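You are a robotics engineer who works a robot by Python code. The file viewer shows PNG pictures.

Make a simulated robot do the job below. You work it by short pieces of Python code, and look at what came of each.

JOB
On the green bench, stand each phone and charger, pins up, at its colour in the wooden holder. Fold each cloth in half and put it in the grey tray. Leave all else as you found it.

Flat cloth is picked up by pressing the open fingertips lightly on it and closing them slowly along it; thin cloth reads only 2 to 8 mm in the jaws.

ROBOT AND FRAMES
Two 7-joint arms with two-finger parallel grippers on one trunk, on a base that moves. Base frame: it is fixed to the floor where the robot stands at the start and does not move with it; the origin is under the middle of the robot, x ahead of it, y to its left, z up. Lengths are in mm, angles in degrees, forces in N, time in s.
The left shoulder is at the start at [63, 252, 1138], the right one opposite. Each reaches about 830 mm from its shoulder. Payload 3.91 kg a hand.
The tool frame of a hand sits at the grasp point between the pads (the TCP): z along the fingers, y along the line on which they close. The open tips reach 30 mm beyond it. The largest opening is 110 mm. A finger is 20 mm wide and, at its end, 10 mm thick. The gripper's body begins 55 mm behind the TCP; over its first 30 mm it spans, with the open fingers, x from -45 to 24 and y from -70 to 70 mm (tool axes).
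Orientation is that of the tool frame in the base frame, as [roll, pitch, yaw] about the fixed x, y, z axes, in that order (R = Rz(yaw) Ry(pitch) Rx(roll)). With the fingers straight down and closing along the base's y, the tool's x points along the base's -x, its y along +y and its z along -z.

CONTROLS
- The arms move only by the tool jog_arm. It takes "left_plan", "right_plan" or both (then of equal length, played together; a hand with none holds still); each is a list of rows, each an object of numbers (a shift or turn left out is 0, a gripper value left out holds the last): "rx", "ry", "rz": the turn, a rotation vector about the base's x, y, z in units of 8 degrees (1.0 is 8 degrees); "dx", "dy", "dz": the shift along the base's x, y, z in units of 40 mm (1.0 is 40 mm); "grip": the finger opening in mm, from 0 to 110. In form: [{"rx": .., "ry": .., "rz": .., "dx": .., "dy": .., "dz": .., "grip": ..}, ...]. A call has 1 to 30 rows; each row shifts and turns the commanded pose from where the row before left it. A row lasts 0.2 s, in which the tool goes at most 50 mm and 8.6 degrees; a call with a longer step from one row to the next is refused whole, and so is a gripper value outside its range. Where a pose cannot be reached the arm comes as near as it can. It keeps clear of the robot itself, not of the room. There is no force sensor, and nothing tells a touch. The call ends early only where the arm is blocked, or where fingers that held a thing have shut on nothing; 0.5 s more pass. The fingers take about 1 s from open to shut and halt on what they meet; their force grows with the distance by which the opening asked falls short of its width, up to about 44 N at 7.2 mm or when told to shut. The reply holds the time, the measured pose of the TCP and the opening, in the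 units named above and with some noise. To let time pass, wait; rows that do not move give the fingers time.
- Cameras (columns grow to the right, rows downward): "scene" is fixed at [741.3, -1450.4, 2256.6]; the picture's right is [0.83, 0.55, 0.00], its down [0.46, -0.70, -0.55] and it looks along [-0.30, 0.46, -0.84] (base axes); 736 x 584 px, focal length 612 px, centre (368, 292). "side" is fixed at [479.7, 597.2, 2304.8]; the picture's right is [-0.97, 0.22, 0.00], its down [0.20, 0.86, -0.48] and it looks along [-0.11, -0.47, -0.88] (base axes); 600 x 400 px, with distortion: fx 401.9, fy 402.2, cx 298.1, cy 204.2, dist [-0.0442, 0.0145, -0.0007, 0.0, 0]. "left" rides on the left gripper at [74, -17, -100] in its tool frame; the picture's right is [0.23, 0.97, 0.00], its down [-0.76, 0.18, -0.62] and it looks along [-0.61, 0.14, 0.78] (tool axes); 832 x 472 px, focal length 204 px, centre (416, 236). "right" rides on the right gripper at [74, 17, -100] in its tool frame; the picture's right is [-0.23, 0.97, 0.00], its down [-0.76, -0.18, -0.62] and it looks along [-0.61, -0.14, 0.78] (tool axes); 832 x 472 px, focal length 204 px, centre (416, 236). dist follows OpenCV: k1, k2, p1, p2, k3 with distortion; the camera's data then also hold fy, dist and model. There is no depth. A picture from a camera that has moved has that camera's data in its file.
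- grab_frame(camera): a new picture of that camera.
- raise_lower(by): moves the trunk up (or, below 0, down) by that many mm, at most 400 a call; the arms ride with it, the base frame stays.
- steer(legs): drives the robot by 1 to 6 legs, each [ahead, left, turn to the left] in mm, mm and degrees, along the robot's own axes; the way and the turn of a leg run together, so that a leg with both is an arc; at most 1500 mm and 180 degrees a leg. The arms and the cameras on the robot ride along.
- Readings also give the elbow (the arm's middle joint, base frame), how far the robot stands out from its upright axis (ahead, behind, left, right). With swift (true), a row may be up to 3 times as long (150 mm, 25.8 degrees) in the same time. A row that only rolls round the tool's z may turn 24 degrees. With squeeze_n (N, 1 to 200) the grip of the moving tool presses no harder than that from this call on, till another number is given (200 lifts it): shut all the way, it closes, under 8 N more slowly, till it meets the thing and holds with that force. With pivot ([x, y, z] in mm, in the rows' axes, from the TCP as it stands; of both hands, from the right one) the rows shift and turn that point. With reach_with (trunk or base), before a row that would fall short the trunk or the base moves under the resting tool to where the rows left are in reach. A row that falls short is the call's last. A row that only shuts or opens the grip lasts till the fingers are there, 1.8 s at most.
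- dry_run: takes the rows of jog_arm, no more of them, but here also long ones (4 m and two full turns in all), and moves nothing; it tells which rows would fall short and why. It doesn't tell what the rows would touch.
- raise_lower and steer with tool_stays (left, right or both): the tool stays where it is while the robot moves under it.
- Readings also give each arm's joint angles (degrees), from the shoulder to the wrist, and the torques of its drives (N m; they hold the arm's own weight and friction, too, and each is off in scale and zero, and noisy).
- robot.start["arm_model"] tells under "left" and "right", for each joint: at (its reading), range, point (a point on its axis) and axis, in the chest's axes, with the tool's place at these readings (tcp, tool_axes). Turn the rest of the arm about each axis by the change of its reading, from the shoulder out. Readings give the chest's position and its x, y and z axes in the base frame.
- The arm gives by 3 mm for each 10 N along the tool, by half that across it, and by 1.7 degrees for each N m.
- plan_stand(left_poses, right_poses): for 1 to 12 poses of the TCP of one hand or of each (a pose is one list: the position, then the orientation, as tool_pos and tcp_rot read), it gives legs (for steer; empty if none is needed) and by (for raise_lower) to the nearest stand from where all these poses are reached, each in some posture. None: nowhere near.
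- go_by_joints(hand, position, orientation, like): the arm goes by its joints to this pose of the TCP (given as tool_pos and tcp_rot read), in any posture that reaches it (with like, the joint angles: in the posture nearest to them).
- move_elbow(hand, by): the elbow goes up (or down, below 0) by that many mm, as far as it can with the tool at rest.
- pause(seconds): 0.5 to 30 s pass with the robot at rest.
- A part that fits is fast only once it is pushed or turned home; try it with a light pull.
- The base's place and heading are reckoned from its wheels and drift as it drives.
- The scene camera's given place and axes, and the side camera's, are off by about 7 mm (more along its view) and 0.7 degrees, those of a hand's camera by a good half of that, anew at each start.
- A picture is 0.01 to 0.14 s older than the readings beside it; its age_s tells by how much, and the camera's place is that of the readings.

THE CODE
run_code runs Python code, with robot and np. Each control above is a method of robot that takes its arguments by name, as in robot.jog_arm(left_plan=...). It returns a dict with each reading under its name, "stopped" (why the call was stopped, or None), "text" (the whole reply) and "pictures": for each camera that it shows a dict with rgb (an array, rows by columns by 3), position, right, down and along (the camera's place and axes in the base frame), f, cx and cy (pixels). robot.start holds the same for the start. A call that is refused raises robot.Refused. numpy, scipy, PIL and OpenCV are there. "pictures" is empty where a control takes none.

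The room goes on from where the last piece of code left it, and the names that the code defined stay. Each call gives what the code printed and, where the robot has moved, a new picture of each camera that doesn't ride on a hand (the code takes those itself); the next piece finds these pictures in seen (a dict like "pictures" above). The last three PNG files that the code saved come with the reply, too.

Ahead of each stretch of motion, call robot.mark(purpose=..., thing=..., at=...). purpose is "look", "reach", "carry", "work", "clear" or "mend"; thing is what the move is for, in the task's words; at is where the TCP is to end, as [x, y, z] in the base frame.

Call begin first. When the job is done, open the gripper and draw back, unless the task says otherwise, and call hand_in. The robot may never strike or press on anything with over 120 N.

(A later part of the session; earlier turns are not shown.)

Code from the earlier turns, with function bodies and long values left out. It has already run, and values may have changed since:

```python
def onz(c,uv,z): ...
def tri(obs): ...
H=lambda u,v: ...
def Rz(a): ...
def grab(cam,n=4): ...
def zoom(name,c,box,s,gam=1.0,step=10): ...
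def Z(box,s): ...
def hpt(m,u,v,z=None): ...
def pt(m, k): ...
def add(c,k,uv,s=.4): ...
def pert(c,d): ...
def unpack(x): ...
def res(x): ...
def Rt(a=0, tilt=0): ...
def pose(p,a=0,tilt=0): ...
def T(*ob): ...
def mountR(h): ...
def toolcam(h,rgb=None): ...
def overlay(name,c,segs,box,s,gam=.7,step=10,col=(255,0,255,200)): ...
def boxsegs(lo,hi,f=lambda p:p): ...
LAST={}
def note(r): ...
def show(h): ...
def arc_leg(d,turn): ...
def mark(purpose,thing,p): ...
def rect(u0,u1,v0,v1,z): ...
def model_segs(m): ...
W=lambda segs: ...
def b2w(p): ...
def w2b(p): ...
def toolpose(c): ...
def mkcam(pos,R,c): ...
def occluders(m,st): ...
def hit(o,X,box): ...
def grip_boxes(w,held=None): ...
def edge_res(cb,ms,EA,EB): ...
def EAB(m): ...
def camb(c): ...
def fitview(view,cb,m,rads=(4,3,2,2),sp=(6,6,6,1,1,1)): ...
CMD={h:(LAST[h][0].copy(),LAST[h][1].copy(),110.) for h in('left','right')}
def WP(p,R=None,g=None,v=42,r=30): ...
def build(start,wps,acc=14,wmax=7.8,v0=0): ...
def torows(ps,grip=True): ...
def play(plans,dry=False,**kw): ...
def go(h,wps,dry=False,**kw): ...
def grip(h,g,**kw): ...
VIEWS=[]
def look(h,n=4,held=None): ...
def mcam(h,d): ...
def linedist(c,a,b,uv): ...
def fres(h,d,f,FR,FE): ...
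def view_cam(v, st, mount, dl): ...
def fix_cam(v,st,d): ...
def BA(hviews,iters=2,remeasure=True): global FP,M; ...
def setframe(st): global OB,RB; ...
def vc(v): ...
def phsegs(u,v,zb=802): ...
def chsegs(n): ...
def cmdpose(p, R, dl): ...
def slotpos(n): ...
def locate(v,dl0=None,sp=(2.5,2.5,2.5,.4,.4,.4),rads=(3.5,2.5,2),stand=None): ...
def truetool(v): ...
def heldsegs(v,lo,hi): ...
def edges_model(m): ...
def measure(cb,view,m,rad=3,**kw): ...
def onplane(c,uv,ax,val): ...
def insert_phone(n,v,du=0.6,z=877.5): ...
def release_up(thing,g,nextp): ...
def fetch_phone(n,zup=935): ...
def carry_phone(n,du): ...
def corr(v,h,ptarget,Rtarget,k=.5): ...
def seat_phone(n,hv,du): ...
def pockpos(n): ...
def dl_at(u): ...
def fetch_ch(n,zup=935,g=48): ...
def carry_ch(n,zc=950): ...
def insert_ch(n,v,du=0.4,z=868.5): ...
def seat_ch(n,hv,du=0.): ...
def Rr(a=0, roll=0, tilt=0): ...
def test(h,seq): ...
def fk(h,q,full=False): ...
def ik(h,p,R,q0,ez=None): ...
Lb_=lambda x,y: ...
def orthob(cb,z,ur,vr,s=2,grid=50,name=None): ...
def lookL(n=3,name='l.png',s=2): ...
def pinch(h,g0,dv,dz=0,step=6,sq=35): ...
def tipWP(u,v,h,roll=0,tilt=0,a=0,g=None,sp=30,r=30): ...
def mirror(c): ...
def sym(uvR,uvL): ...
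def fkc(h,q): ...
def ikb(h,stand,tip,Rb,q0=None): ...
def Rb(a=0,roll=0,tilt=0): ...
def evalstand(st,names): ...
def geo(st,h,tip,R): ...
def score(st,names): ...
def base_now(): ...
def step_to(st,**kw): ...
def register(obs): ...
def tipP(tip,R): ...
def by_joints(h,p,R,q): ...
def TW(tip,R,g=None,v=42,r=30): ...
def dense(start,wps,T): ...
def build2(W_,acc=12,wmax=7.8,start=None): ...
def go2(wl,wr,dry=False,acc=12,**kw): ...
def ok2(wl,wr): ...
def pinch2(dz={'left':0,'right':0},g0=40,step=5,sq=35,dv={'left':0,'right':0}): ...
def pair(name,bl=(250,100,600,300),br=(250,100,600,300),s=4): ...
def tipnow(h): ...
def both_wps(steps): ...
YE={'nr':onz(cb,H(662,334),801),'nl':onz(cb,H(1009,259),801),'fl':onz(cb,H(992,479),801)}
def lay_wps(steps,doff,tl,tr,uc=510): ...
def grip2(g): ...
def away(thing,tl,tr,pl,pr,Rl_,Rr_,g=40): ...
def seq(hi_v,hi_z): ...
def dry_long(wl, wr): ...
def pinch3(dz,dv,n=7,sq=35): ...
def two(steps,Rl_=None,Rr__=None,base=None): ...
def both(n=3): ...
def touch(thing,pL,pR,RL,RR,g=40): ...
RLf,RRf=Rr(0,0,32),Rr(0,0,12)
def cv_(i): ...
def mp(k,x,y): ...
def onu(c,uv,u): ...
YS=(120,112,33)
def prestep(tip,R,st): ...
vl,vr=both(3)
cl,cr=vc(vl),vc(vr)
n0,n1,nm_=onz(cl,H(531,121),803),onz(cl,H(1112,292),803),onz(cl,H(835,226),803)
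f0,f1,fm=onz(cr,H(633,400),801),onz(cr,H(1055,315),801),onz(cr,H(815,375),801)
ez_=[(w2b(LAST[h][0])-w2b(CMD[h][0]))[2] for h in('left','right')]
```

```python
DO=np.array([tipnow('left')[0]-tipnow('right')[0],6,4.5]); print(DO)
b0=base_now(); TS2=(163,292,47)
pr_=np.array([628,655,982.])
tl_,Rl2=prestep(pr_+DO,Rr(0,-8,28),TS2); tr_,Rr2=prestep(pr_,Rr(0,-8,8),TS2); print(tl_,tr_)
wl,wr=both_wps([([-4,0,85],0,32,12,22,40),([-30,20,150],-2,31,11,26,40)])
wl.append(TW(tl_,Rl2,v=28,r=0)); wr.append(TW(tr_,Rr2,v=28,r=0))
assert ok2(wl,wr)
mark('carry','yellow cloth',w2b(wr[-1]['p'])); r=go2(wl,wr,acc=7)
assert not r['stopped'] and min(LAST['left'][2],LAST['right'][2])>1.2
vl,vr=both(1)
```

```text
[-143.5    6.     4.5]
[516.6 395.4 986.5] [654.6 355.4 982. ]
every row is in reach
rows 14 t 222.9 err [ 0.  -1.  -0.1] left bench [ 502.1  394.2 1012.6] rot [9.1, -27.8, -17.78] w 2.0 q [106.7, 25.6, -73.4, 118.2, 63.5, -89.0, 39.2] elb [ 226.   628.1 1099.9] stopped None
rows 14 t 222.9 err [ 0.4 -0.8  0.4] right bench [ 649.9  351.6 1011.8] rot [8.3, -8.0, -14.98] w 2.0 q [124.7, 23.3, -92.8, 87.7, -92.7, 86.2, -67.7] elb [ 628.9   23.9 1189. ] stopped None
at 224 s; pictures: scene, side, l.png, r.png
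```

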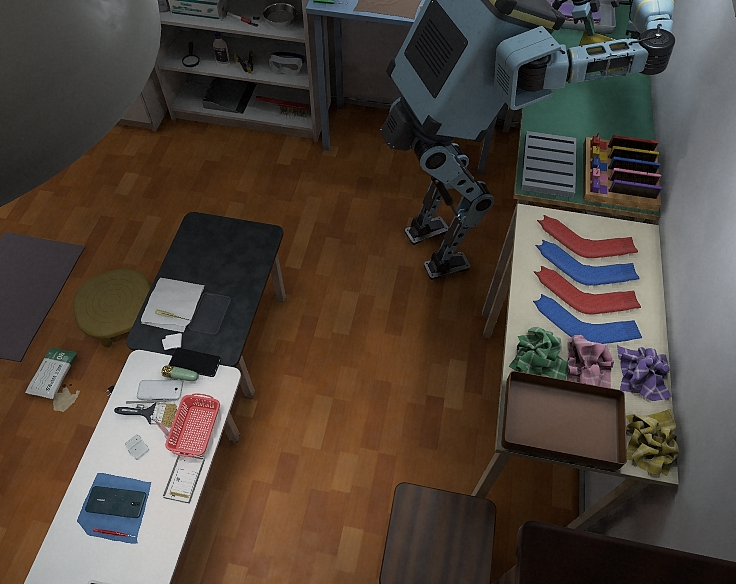

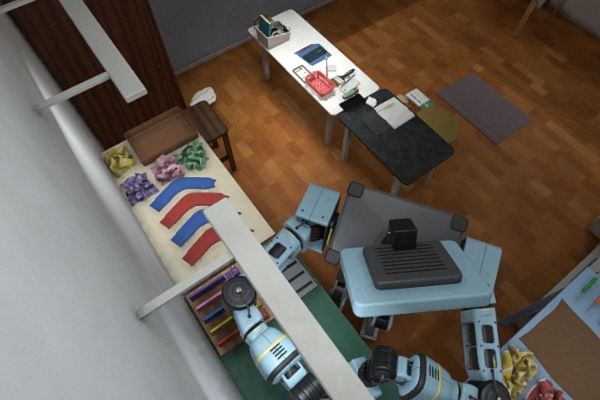

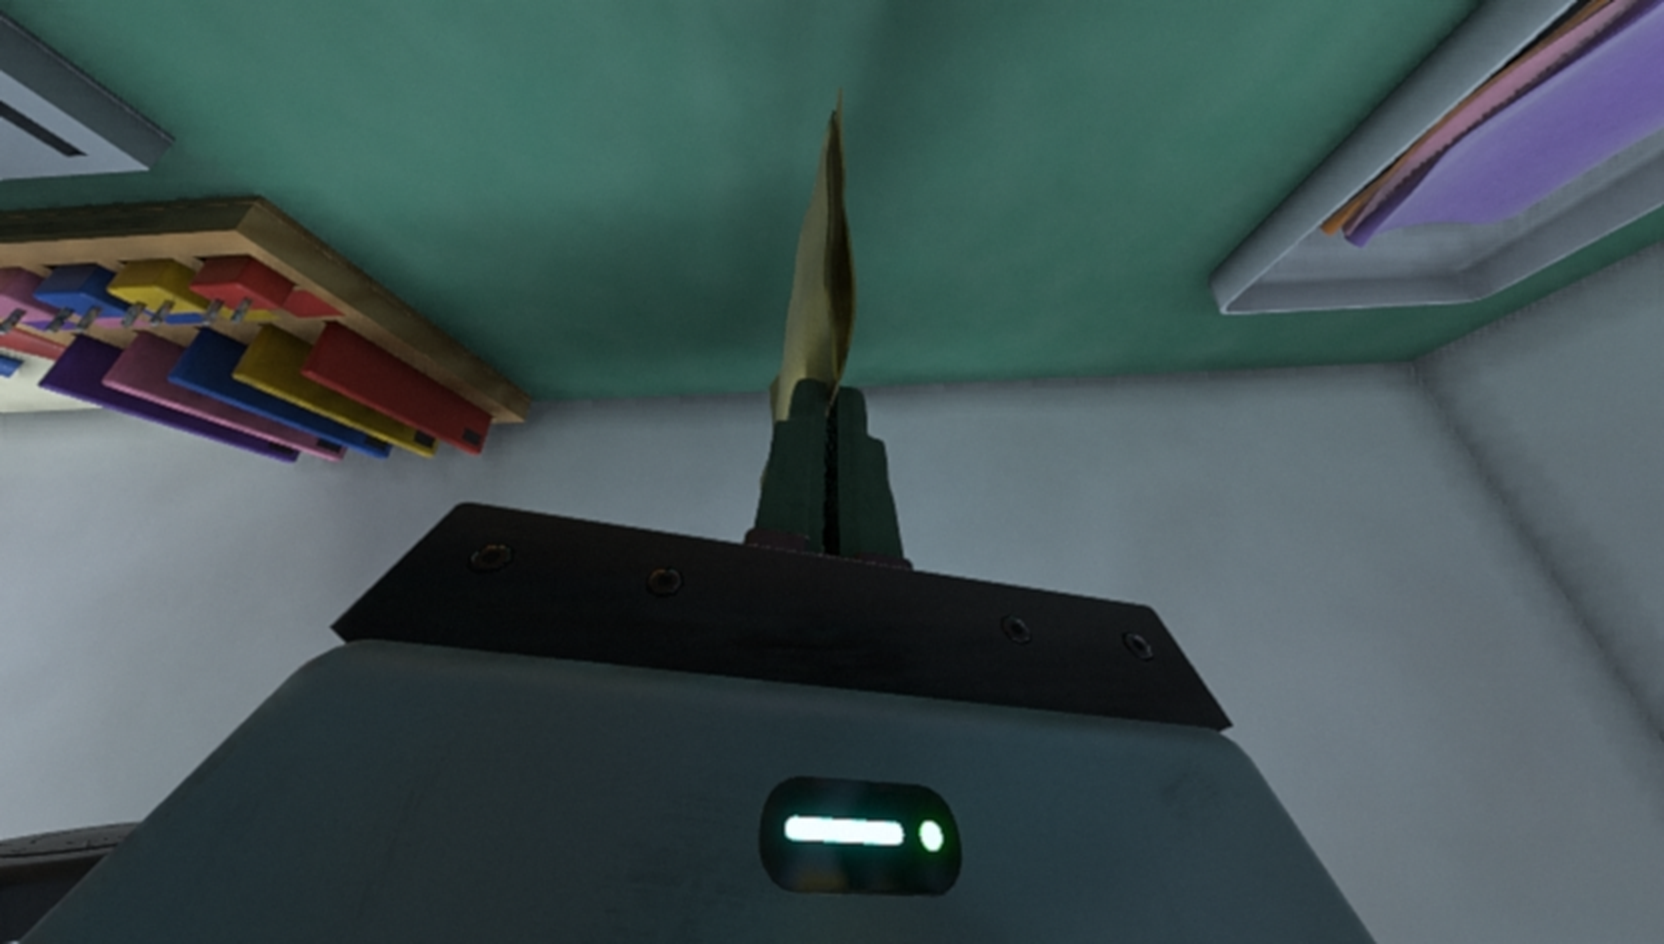

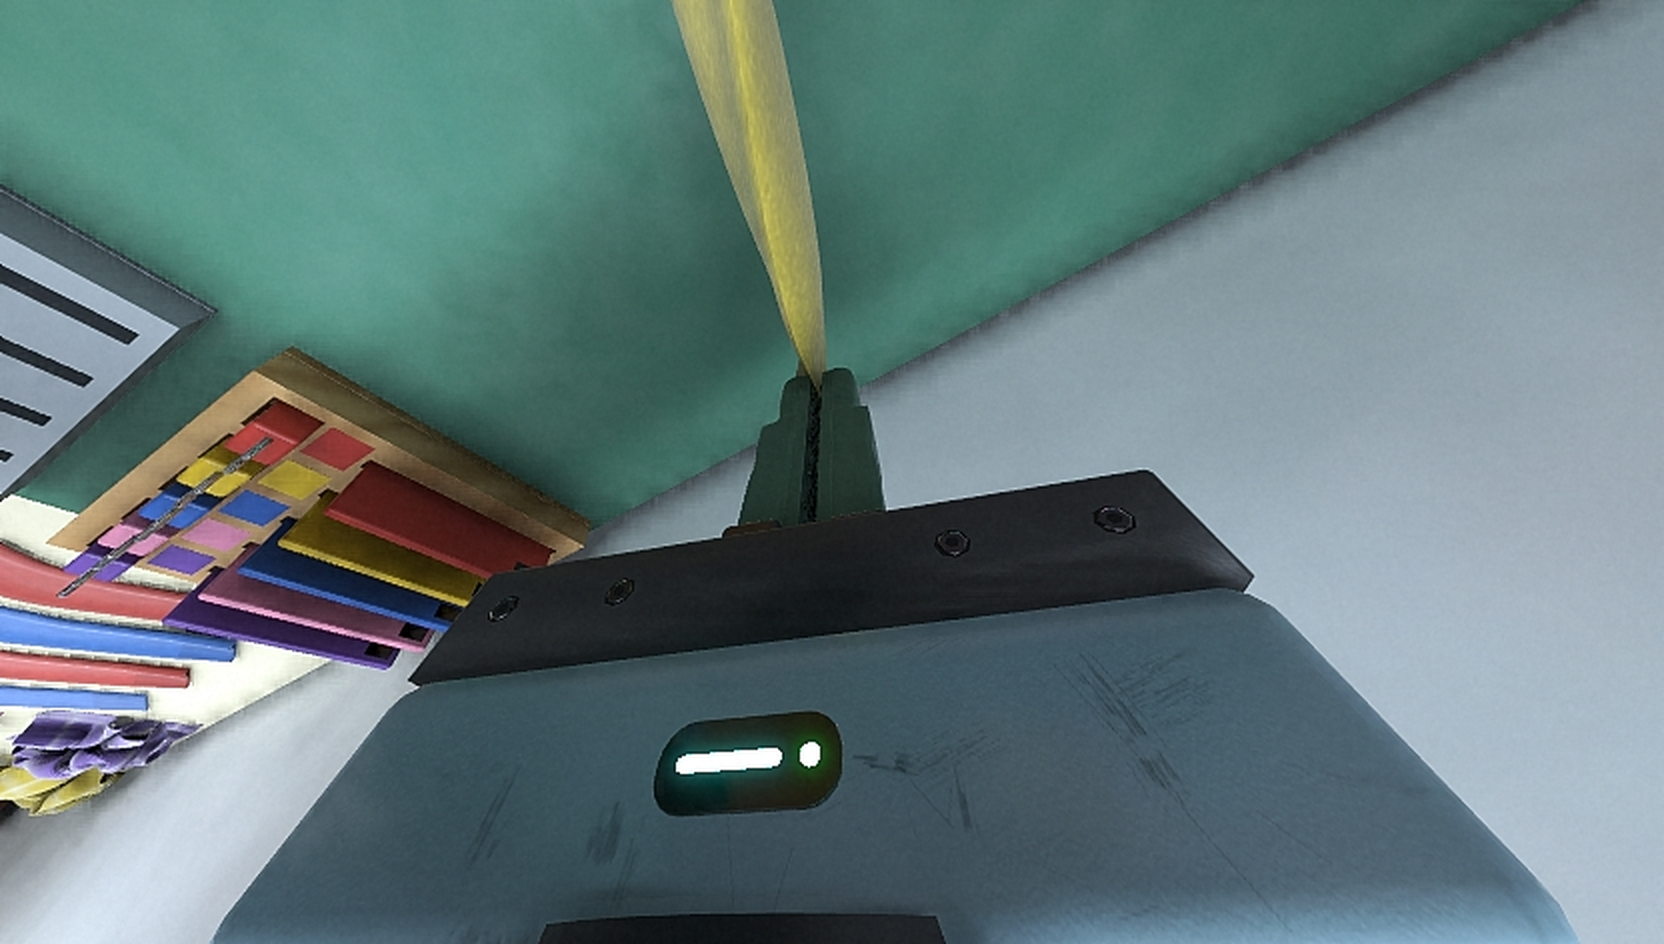

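```python
mark('carry','yellow cloth',[624,651,1011]); r=step_to(TS2)
vl,vr=both(2)
```

```text
leg [150.8 106.7  13.8]
base [162.4 285.9  46.3] None 226.0
left bench [ 473.1  648.  1012.5] rot [9.1, -27.8, -5.08] w 2.0 q [106.6, 25.7, -73.4, 118.1, 63.6, -88.7, 38.6] elb [ 149.7  813.  1100.1] stopped None
right bench [ 626.7  639.8 1011.6] rot [8.3, -8.0, -1.88] w 2.0 q [124.7, 23.3, -92.8, 87.7, -92.7, 86.3, -67.7] elb [ 680.6  315.3 1189. ] stopped None
at 227 s; pictures: scene, side, l.png, r.png
```

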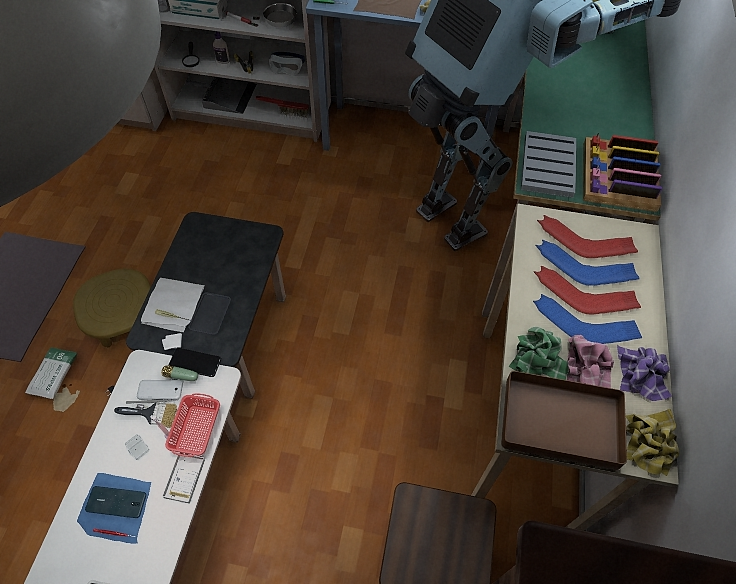

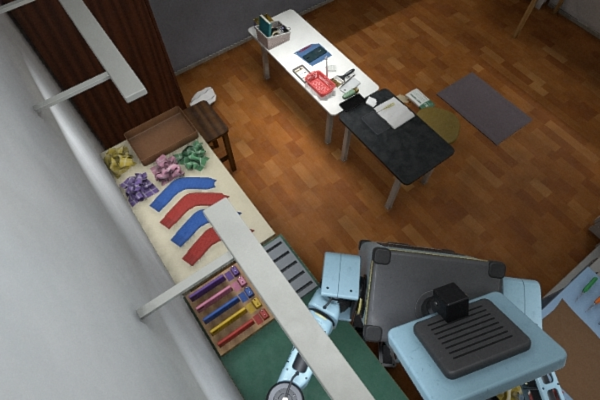

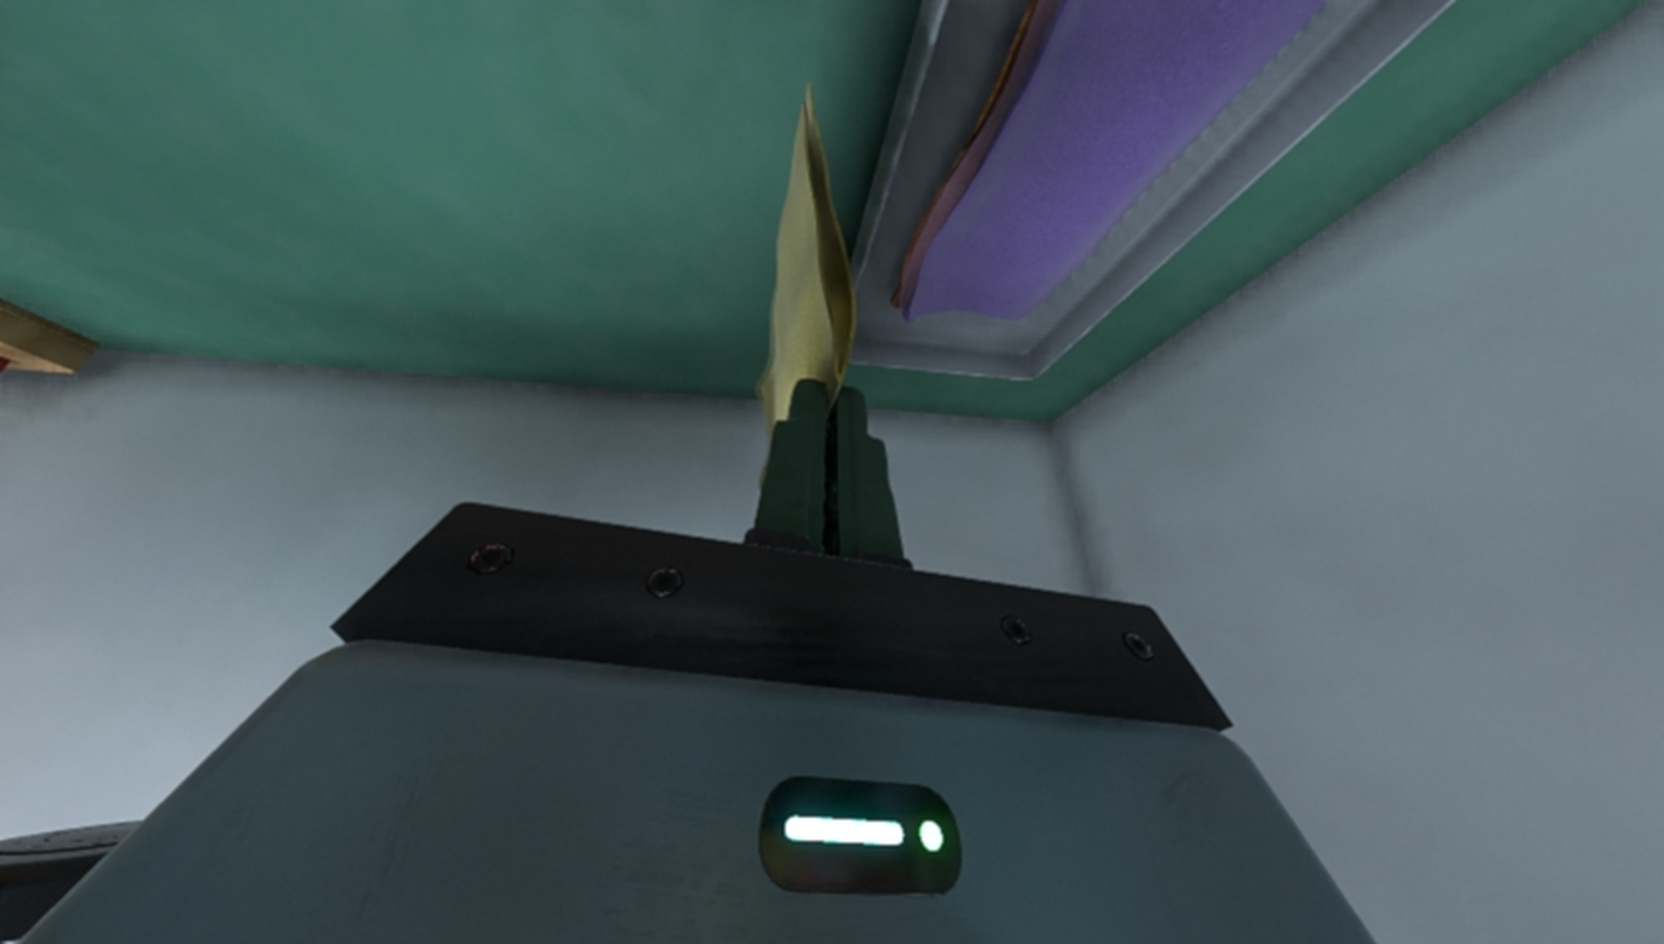

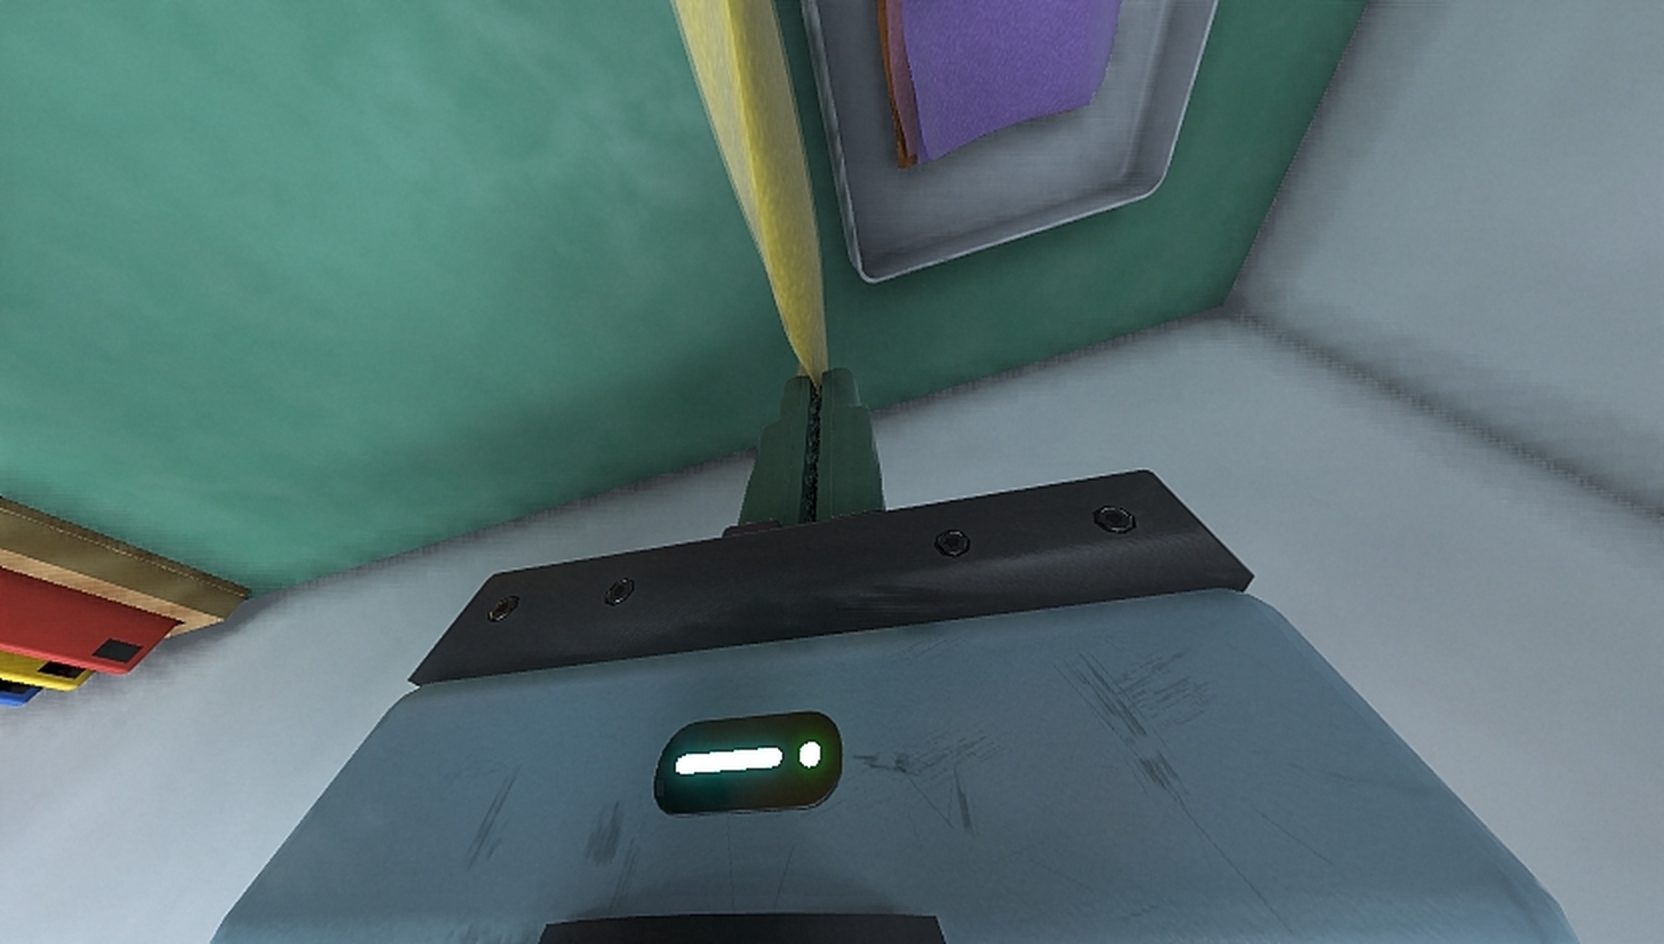

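```python
Rs_=[(i,v) for i,v in enumerate(VIEWS) if v['name']=='right'][-8:]
for i,v in Rs_: print(i,np.round(w2b(v['position'])),v.get('stand'))
old=[v for i,v in Rs_ if v.get('stand')==3][-1]; co=vc(old); cr=vc(vr); cl=vc(vl)
for nm,p0_,p1_,z in [('rim near-v',(1137,181),(866,280),835),('rim edge',(1350,190),(1010,242),835),('rim side',(1205,5),(833,170),835),('bench corner',(1435,400),(1225,305),800),('wall',(900,404),(900,404),800)]:
    print(nm,onz(co,H(*p0_),z),onz(cr,H(*p1_),z))
print('left side',onz(cr,H(1215,5),835),onz(cr,H(1166,170),835),onz(cr,H(803,3),835),onz(cr,H(850,250),835))
print('purple far fold',tri([(cl,H(906,318)),(cr,H(924,162))]),'free',tri([(cl,H(1022,319)),(cr,H(1089,104))]))
```

```text
88 [655. 548. 916.] 3
90 [ 504.  791. 1065.] 3
92 [500. 708. 948.] 3
94 [614. 575. 998.] 3
96 [624. 280. 999.] 4
98 [652. 278. 916.] 4
100 [ 566.  377. 1102.] 4
102 [ 540.  647. 1102.] 5
rim near-v [659.7 695.  835. ] [655.5 692.1 835. ]
rim edge [661.2 778.3 835. ] [660.3 788.9 835. ]
rim side [618.7 688.8 835. ] [593.1 684.4 835. ]
bench corner [ 794.1 1020.2  800. ] [ 790.8 1018.6  800. ]
wall [791.9 636.4 800. ] [791.4 710.  800. ]
left side [578.  886.6 835. ] [646.9 886.5 835. ] [531.9 685.2 835. ] [634.9 685.4 835. ]
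purple far fold (array([604.5, 739.9, 826.3]), [array([-1.2, -0.2]), array([ 1.7, -0.8])]) free (array([606.2, 848. , 809.9]), [array([-1.5, -0.5]), array([ 2.6, -1.2])])
at 227 s; pictures: none, as the robot has not moved
```

```python
wl,wr=lay_wps([(760,984,-22,30,60),(842,958,-35,22,0)],DO,26,6,uc=512)
assert ok2(wl,wr)
mark('carry','yellow cloth',w2b(wr[-1]['p'])); go2(wl,wr,acc=6)
vl,vr=both(2)
```

```text
every row is in reach
rows 12 t 231.0 err [0.3 0.5 0.3] left bench [430.4 833.  984.9] rot [37.9, -20.9, -15.78] w 2.0 q [106.8, 42.6, -81.9, 114.6, 43.4, -82.8, 17.3] elb [  56.4  836.9 1104. ] stopped None
rows 12 t 231.0 err [-0.7  0.4 -0.1] right bench [582.9 825.3 982.3] rot [35.1, -4.8, -3.38] w 2.0 q [115.4, 2.7, -89.9, 60.1, -106.9, 57.8, -69.5] elb [ 608.2  412.4 1138.9] stopped None
at 232 s; pictures: scene, side, l.png, r.png
```

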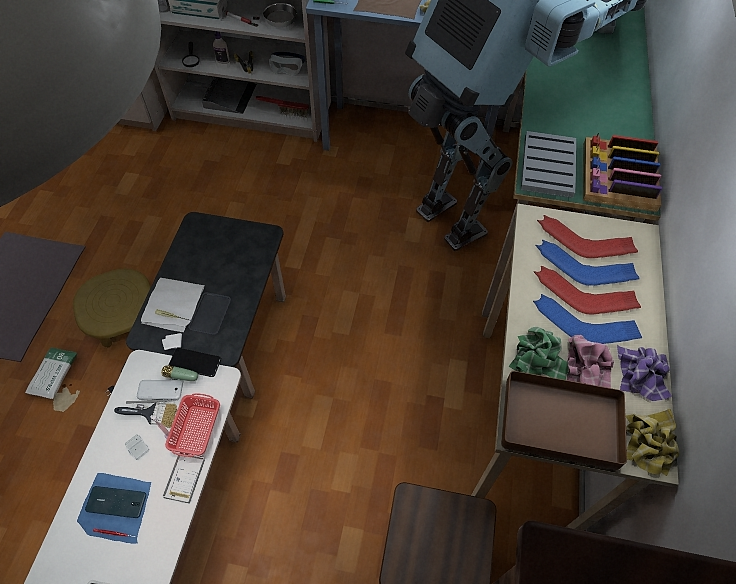

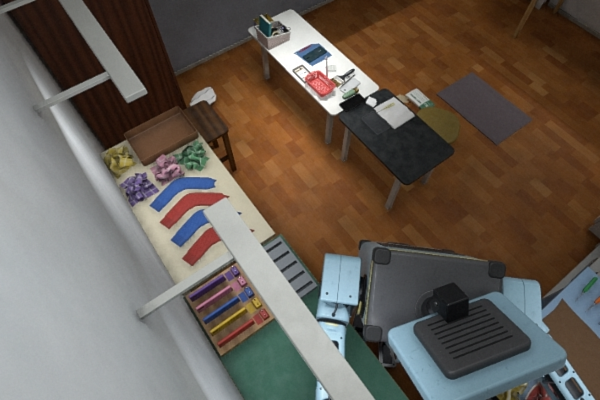

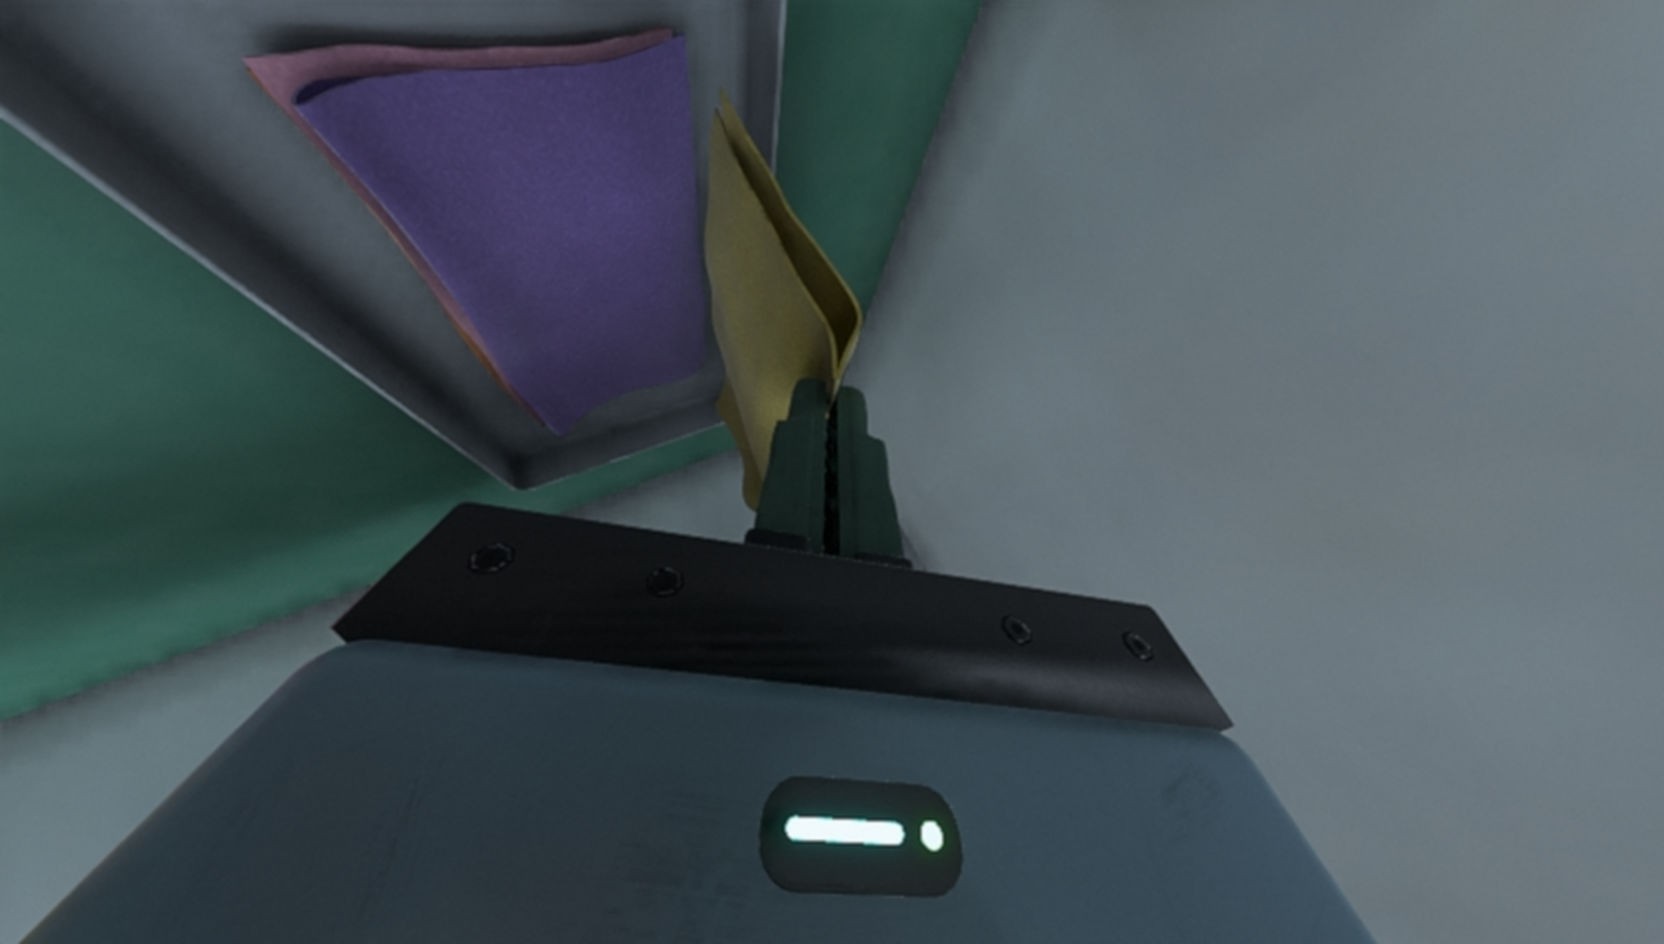

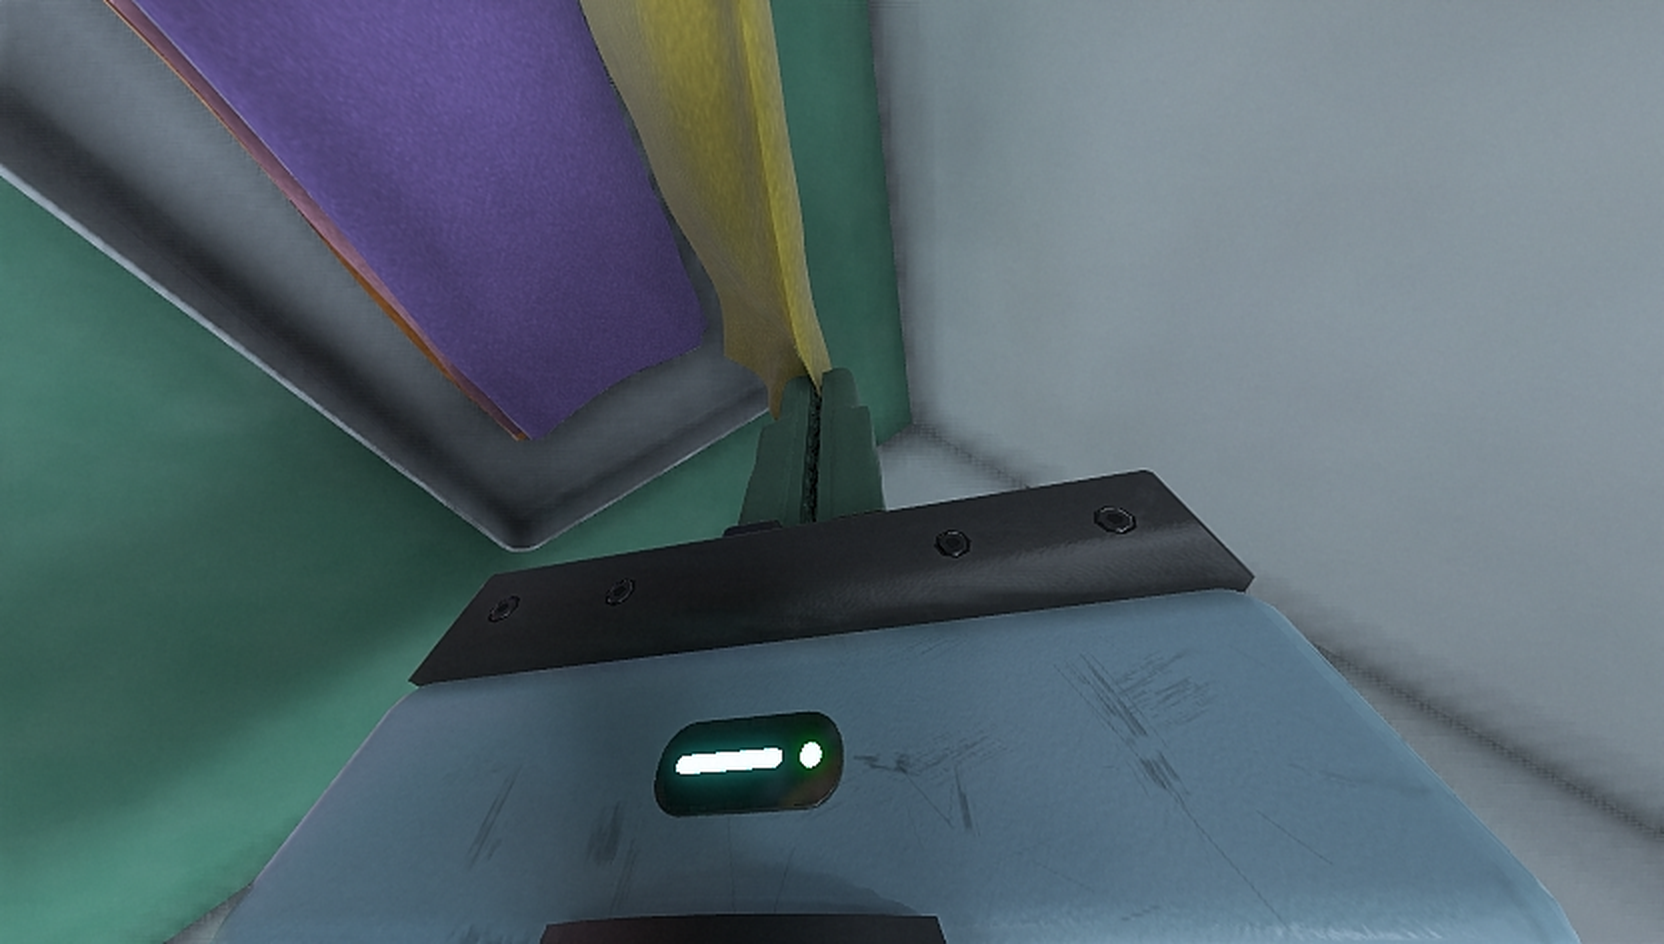

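```python
wl,wr=lay_wps([(836,930,-35,14,12),(794,881,-32,20,20),(738,834,-26,16,0)],DO,26,6,uc=510)
assert ok2(wl,wr)
mark('carry','yellow cloth',w2b(wr[-1]['p'])); go2(wl,wr,acc=7)
vl,vr=both(1)
```

```text
every row is in reach
rows 12 t 234.5 err [ 0.5  0.9 -0.4] left bench [428.6 733.  862.3] rot [28.7, -23.3, -12.18] w 2.0 q [93.6, 36.0, -88.3, 118.9, 32.6, -82.1, 33.2] elb [  81.   817.3 1033.8] stopped None
rows 12 t 234.5 err [ 0.1  0.6 -0.8] right bench [581.8 725.5 860. ] rot [26.4, -5.5, -2.68] w 2.0 q [107.8, 15.4, -97.7, 81.4, -115.4, 58.5, -57.9] elb [ 655.2  354.2 1091.1] stopped None
at 234 s; pictures: scene, side, l.png, r.png
```

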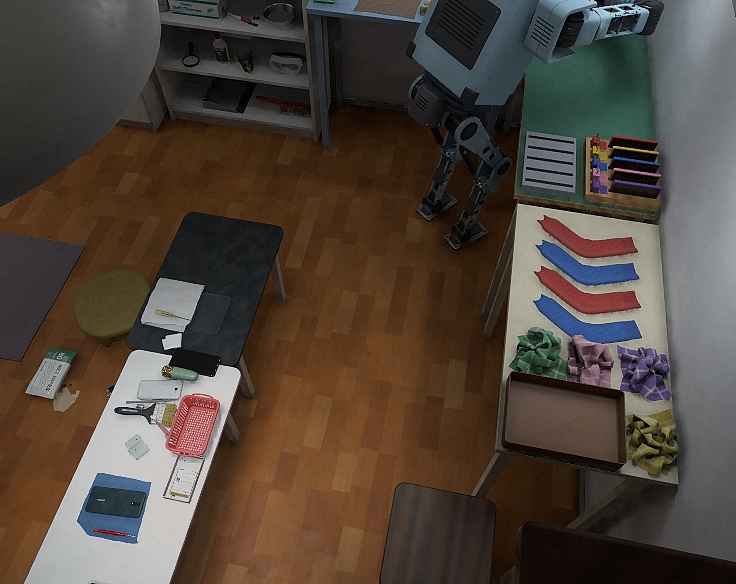

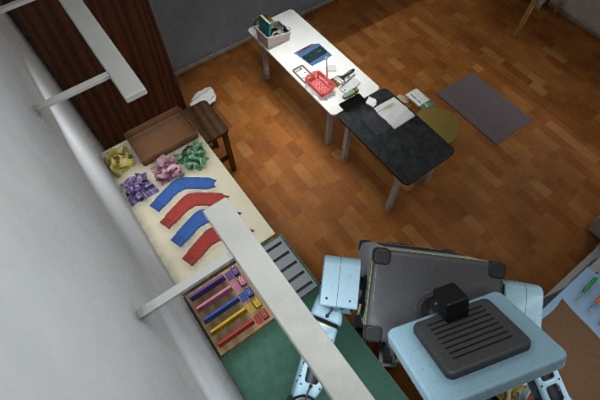

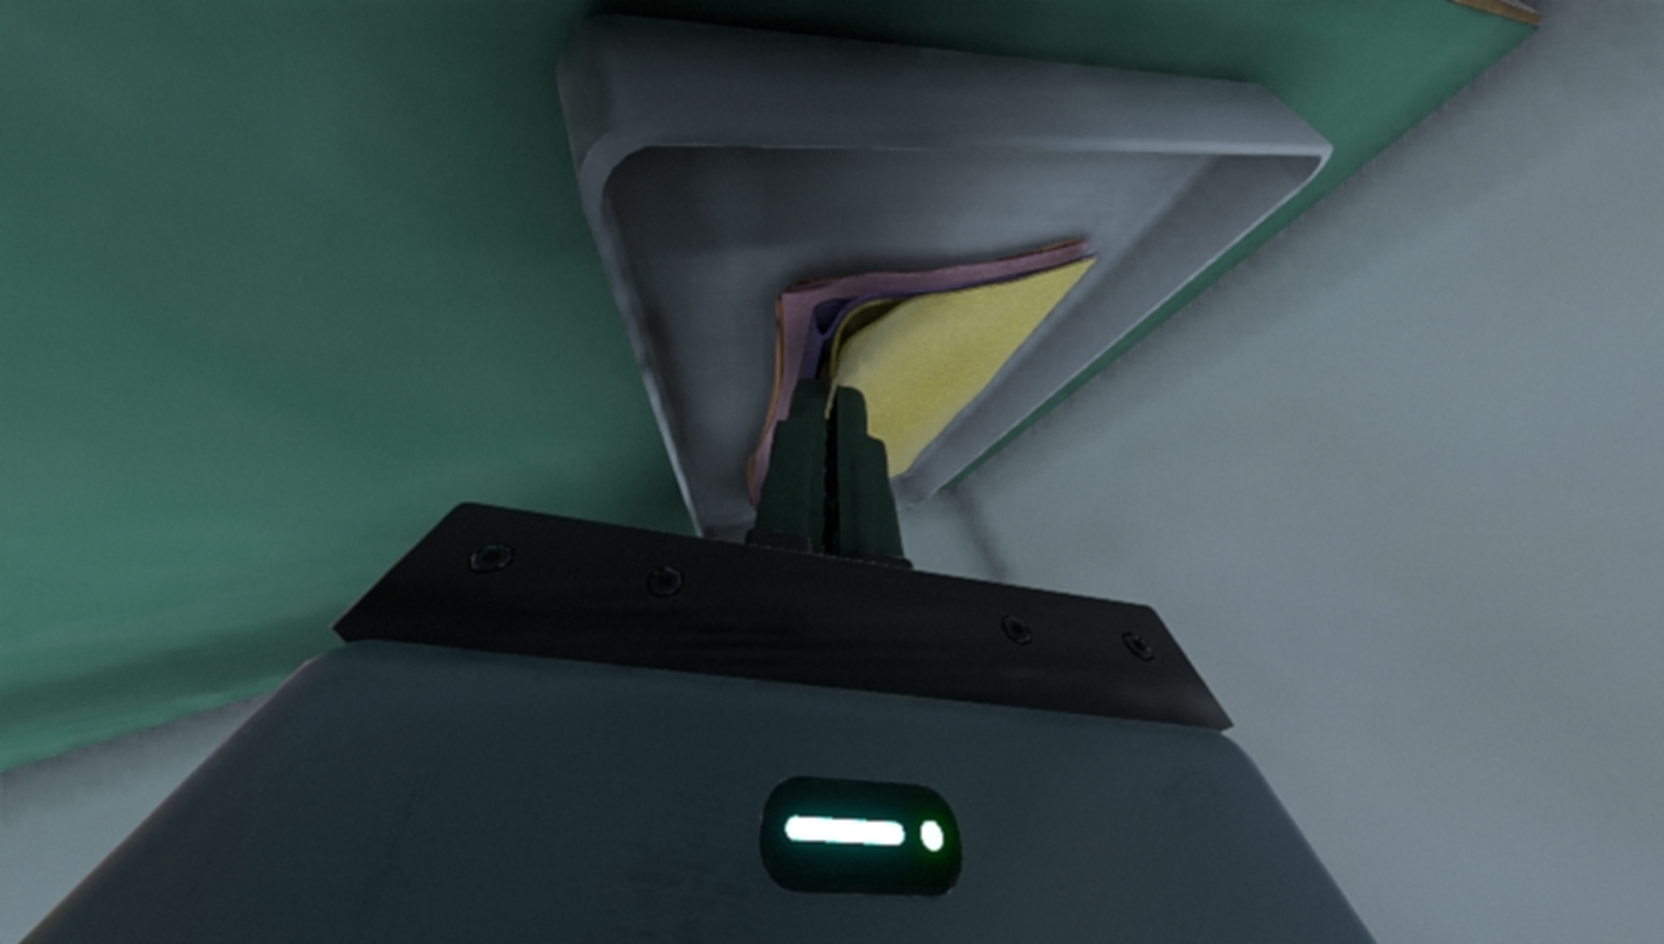

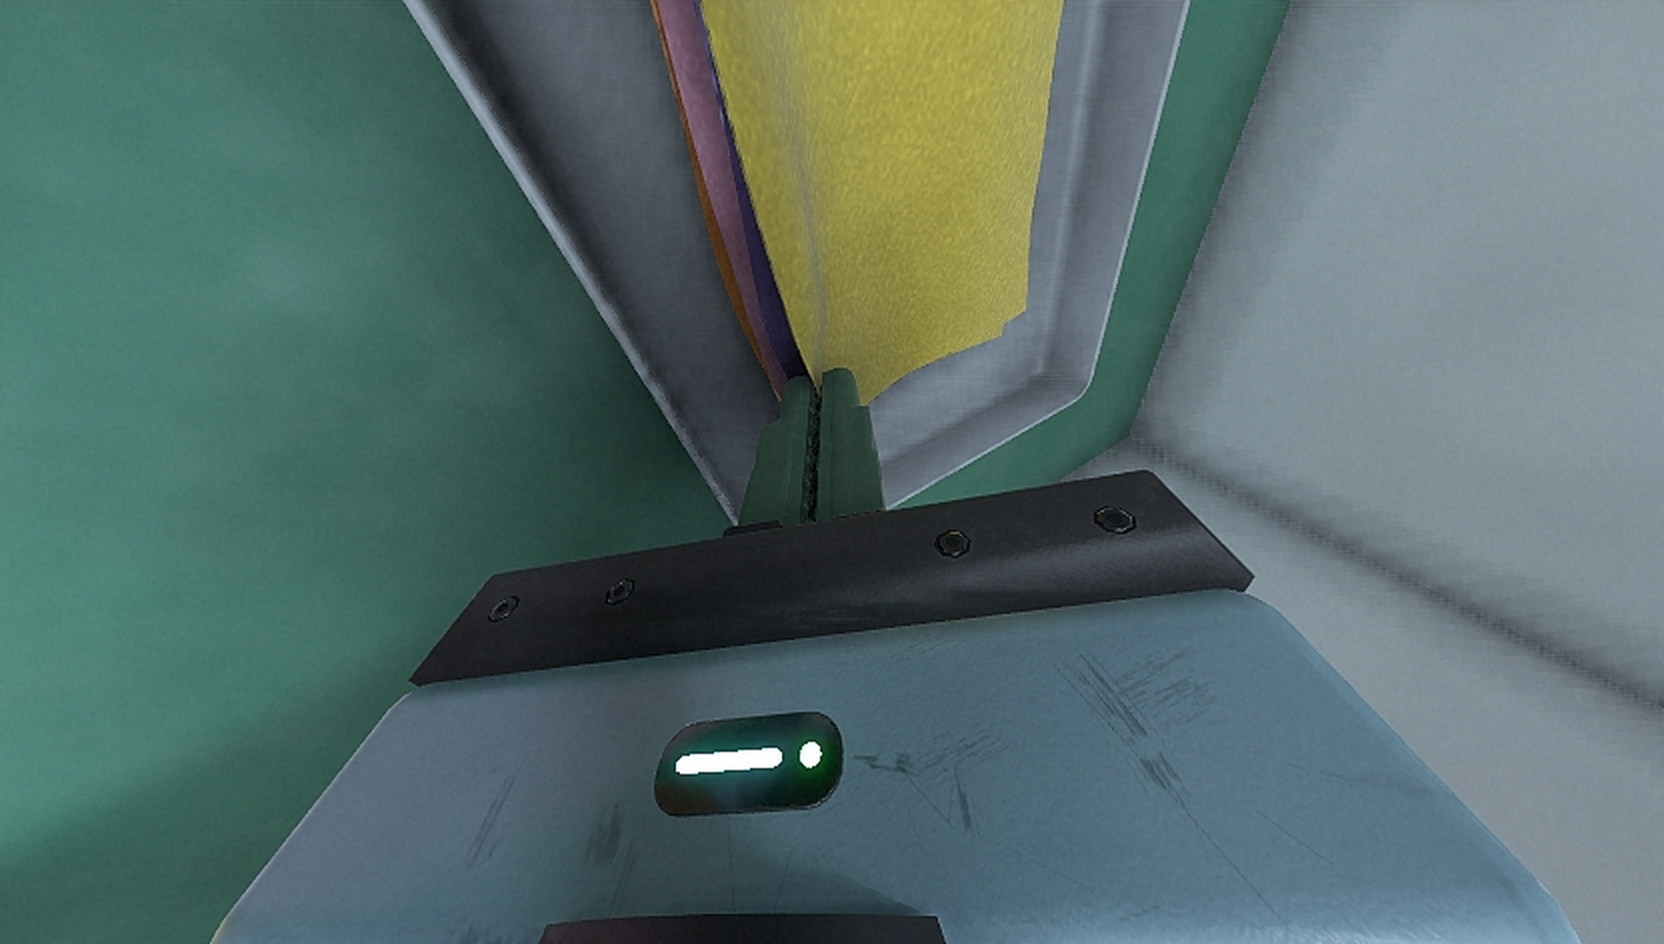

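```python
wl,wr=both_wps([([0,-14,30],-26,26,6,18,10),([-4,-38,72],-18,24,4,34,40)])
wl.append(TW([395,610,965],Rr(0,-6,18),70)); wr.append(TW([548,604,961],Rr(0,-6,0),70))
for w in(wl,wr): w[0]['g']=18; w[1]['g']=26
assert ok2(wl,wr)
mark('clear','yellow cloth',w2b(wr[-1]['p'])); grip2(18); go2(wl,wr)
vl,vr=both(4)
orthob(vc(vl),818,(340,680),(660,920),3,50,name='ol.png');
```

```text
every row is in reach
left bench [428.6 733.  862.2] rot [28.7, -23.3, -12.18] w 18.0 q [93.6, 36.0, -88.3, 118.9, 32.6, -82.1, 33.2] elb [  81.1  817.3 1033. ] stopped None
right bench [581.8 725.5 860.1] rot [26.4, -5.5, -2.68] w 18.0 q [107.8, 15.4, -97.7, 81.4, -115.4, 58.5, -57.9] elb [ 655.2  354.2 1091.1] stopped None
rows 9 t 237.8 err [ 0.5  1.1 -0.2] left bench [386.2 608.1 993.2] rot [6.5, -17.8, -2.08] w 70.2 q [104.6, 28.0, -72.7, 131.9, 71.7, -99.8, 50.7] elb [ 137.1  816.4 1090.2] stopped None
rows 9 t 237.8 err [ 0.7  0.1 -0.7] right bench [548.7 601.  990.1] rot [6.1, 0.1, 0.02] w 70.5 q [122.4, 25.6, -91.5, 101.4, -87.5, 84.9, -57.6] elb [ 687.9  305.5 1176.1] stopped None
at 238 s; pictures: scene, side, l.png, r.png, ol.png
```

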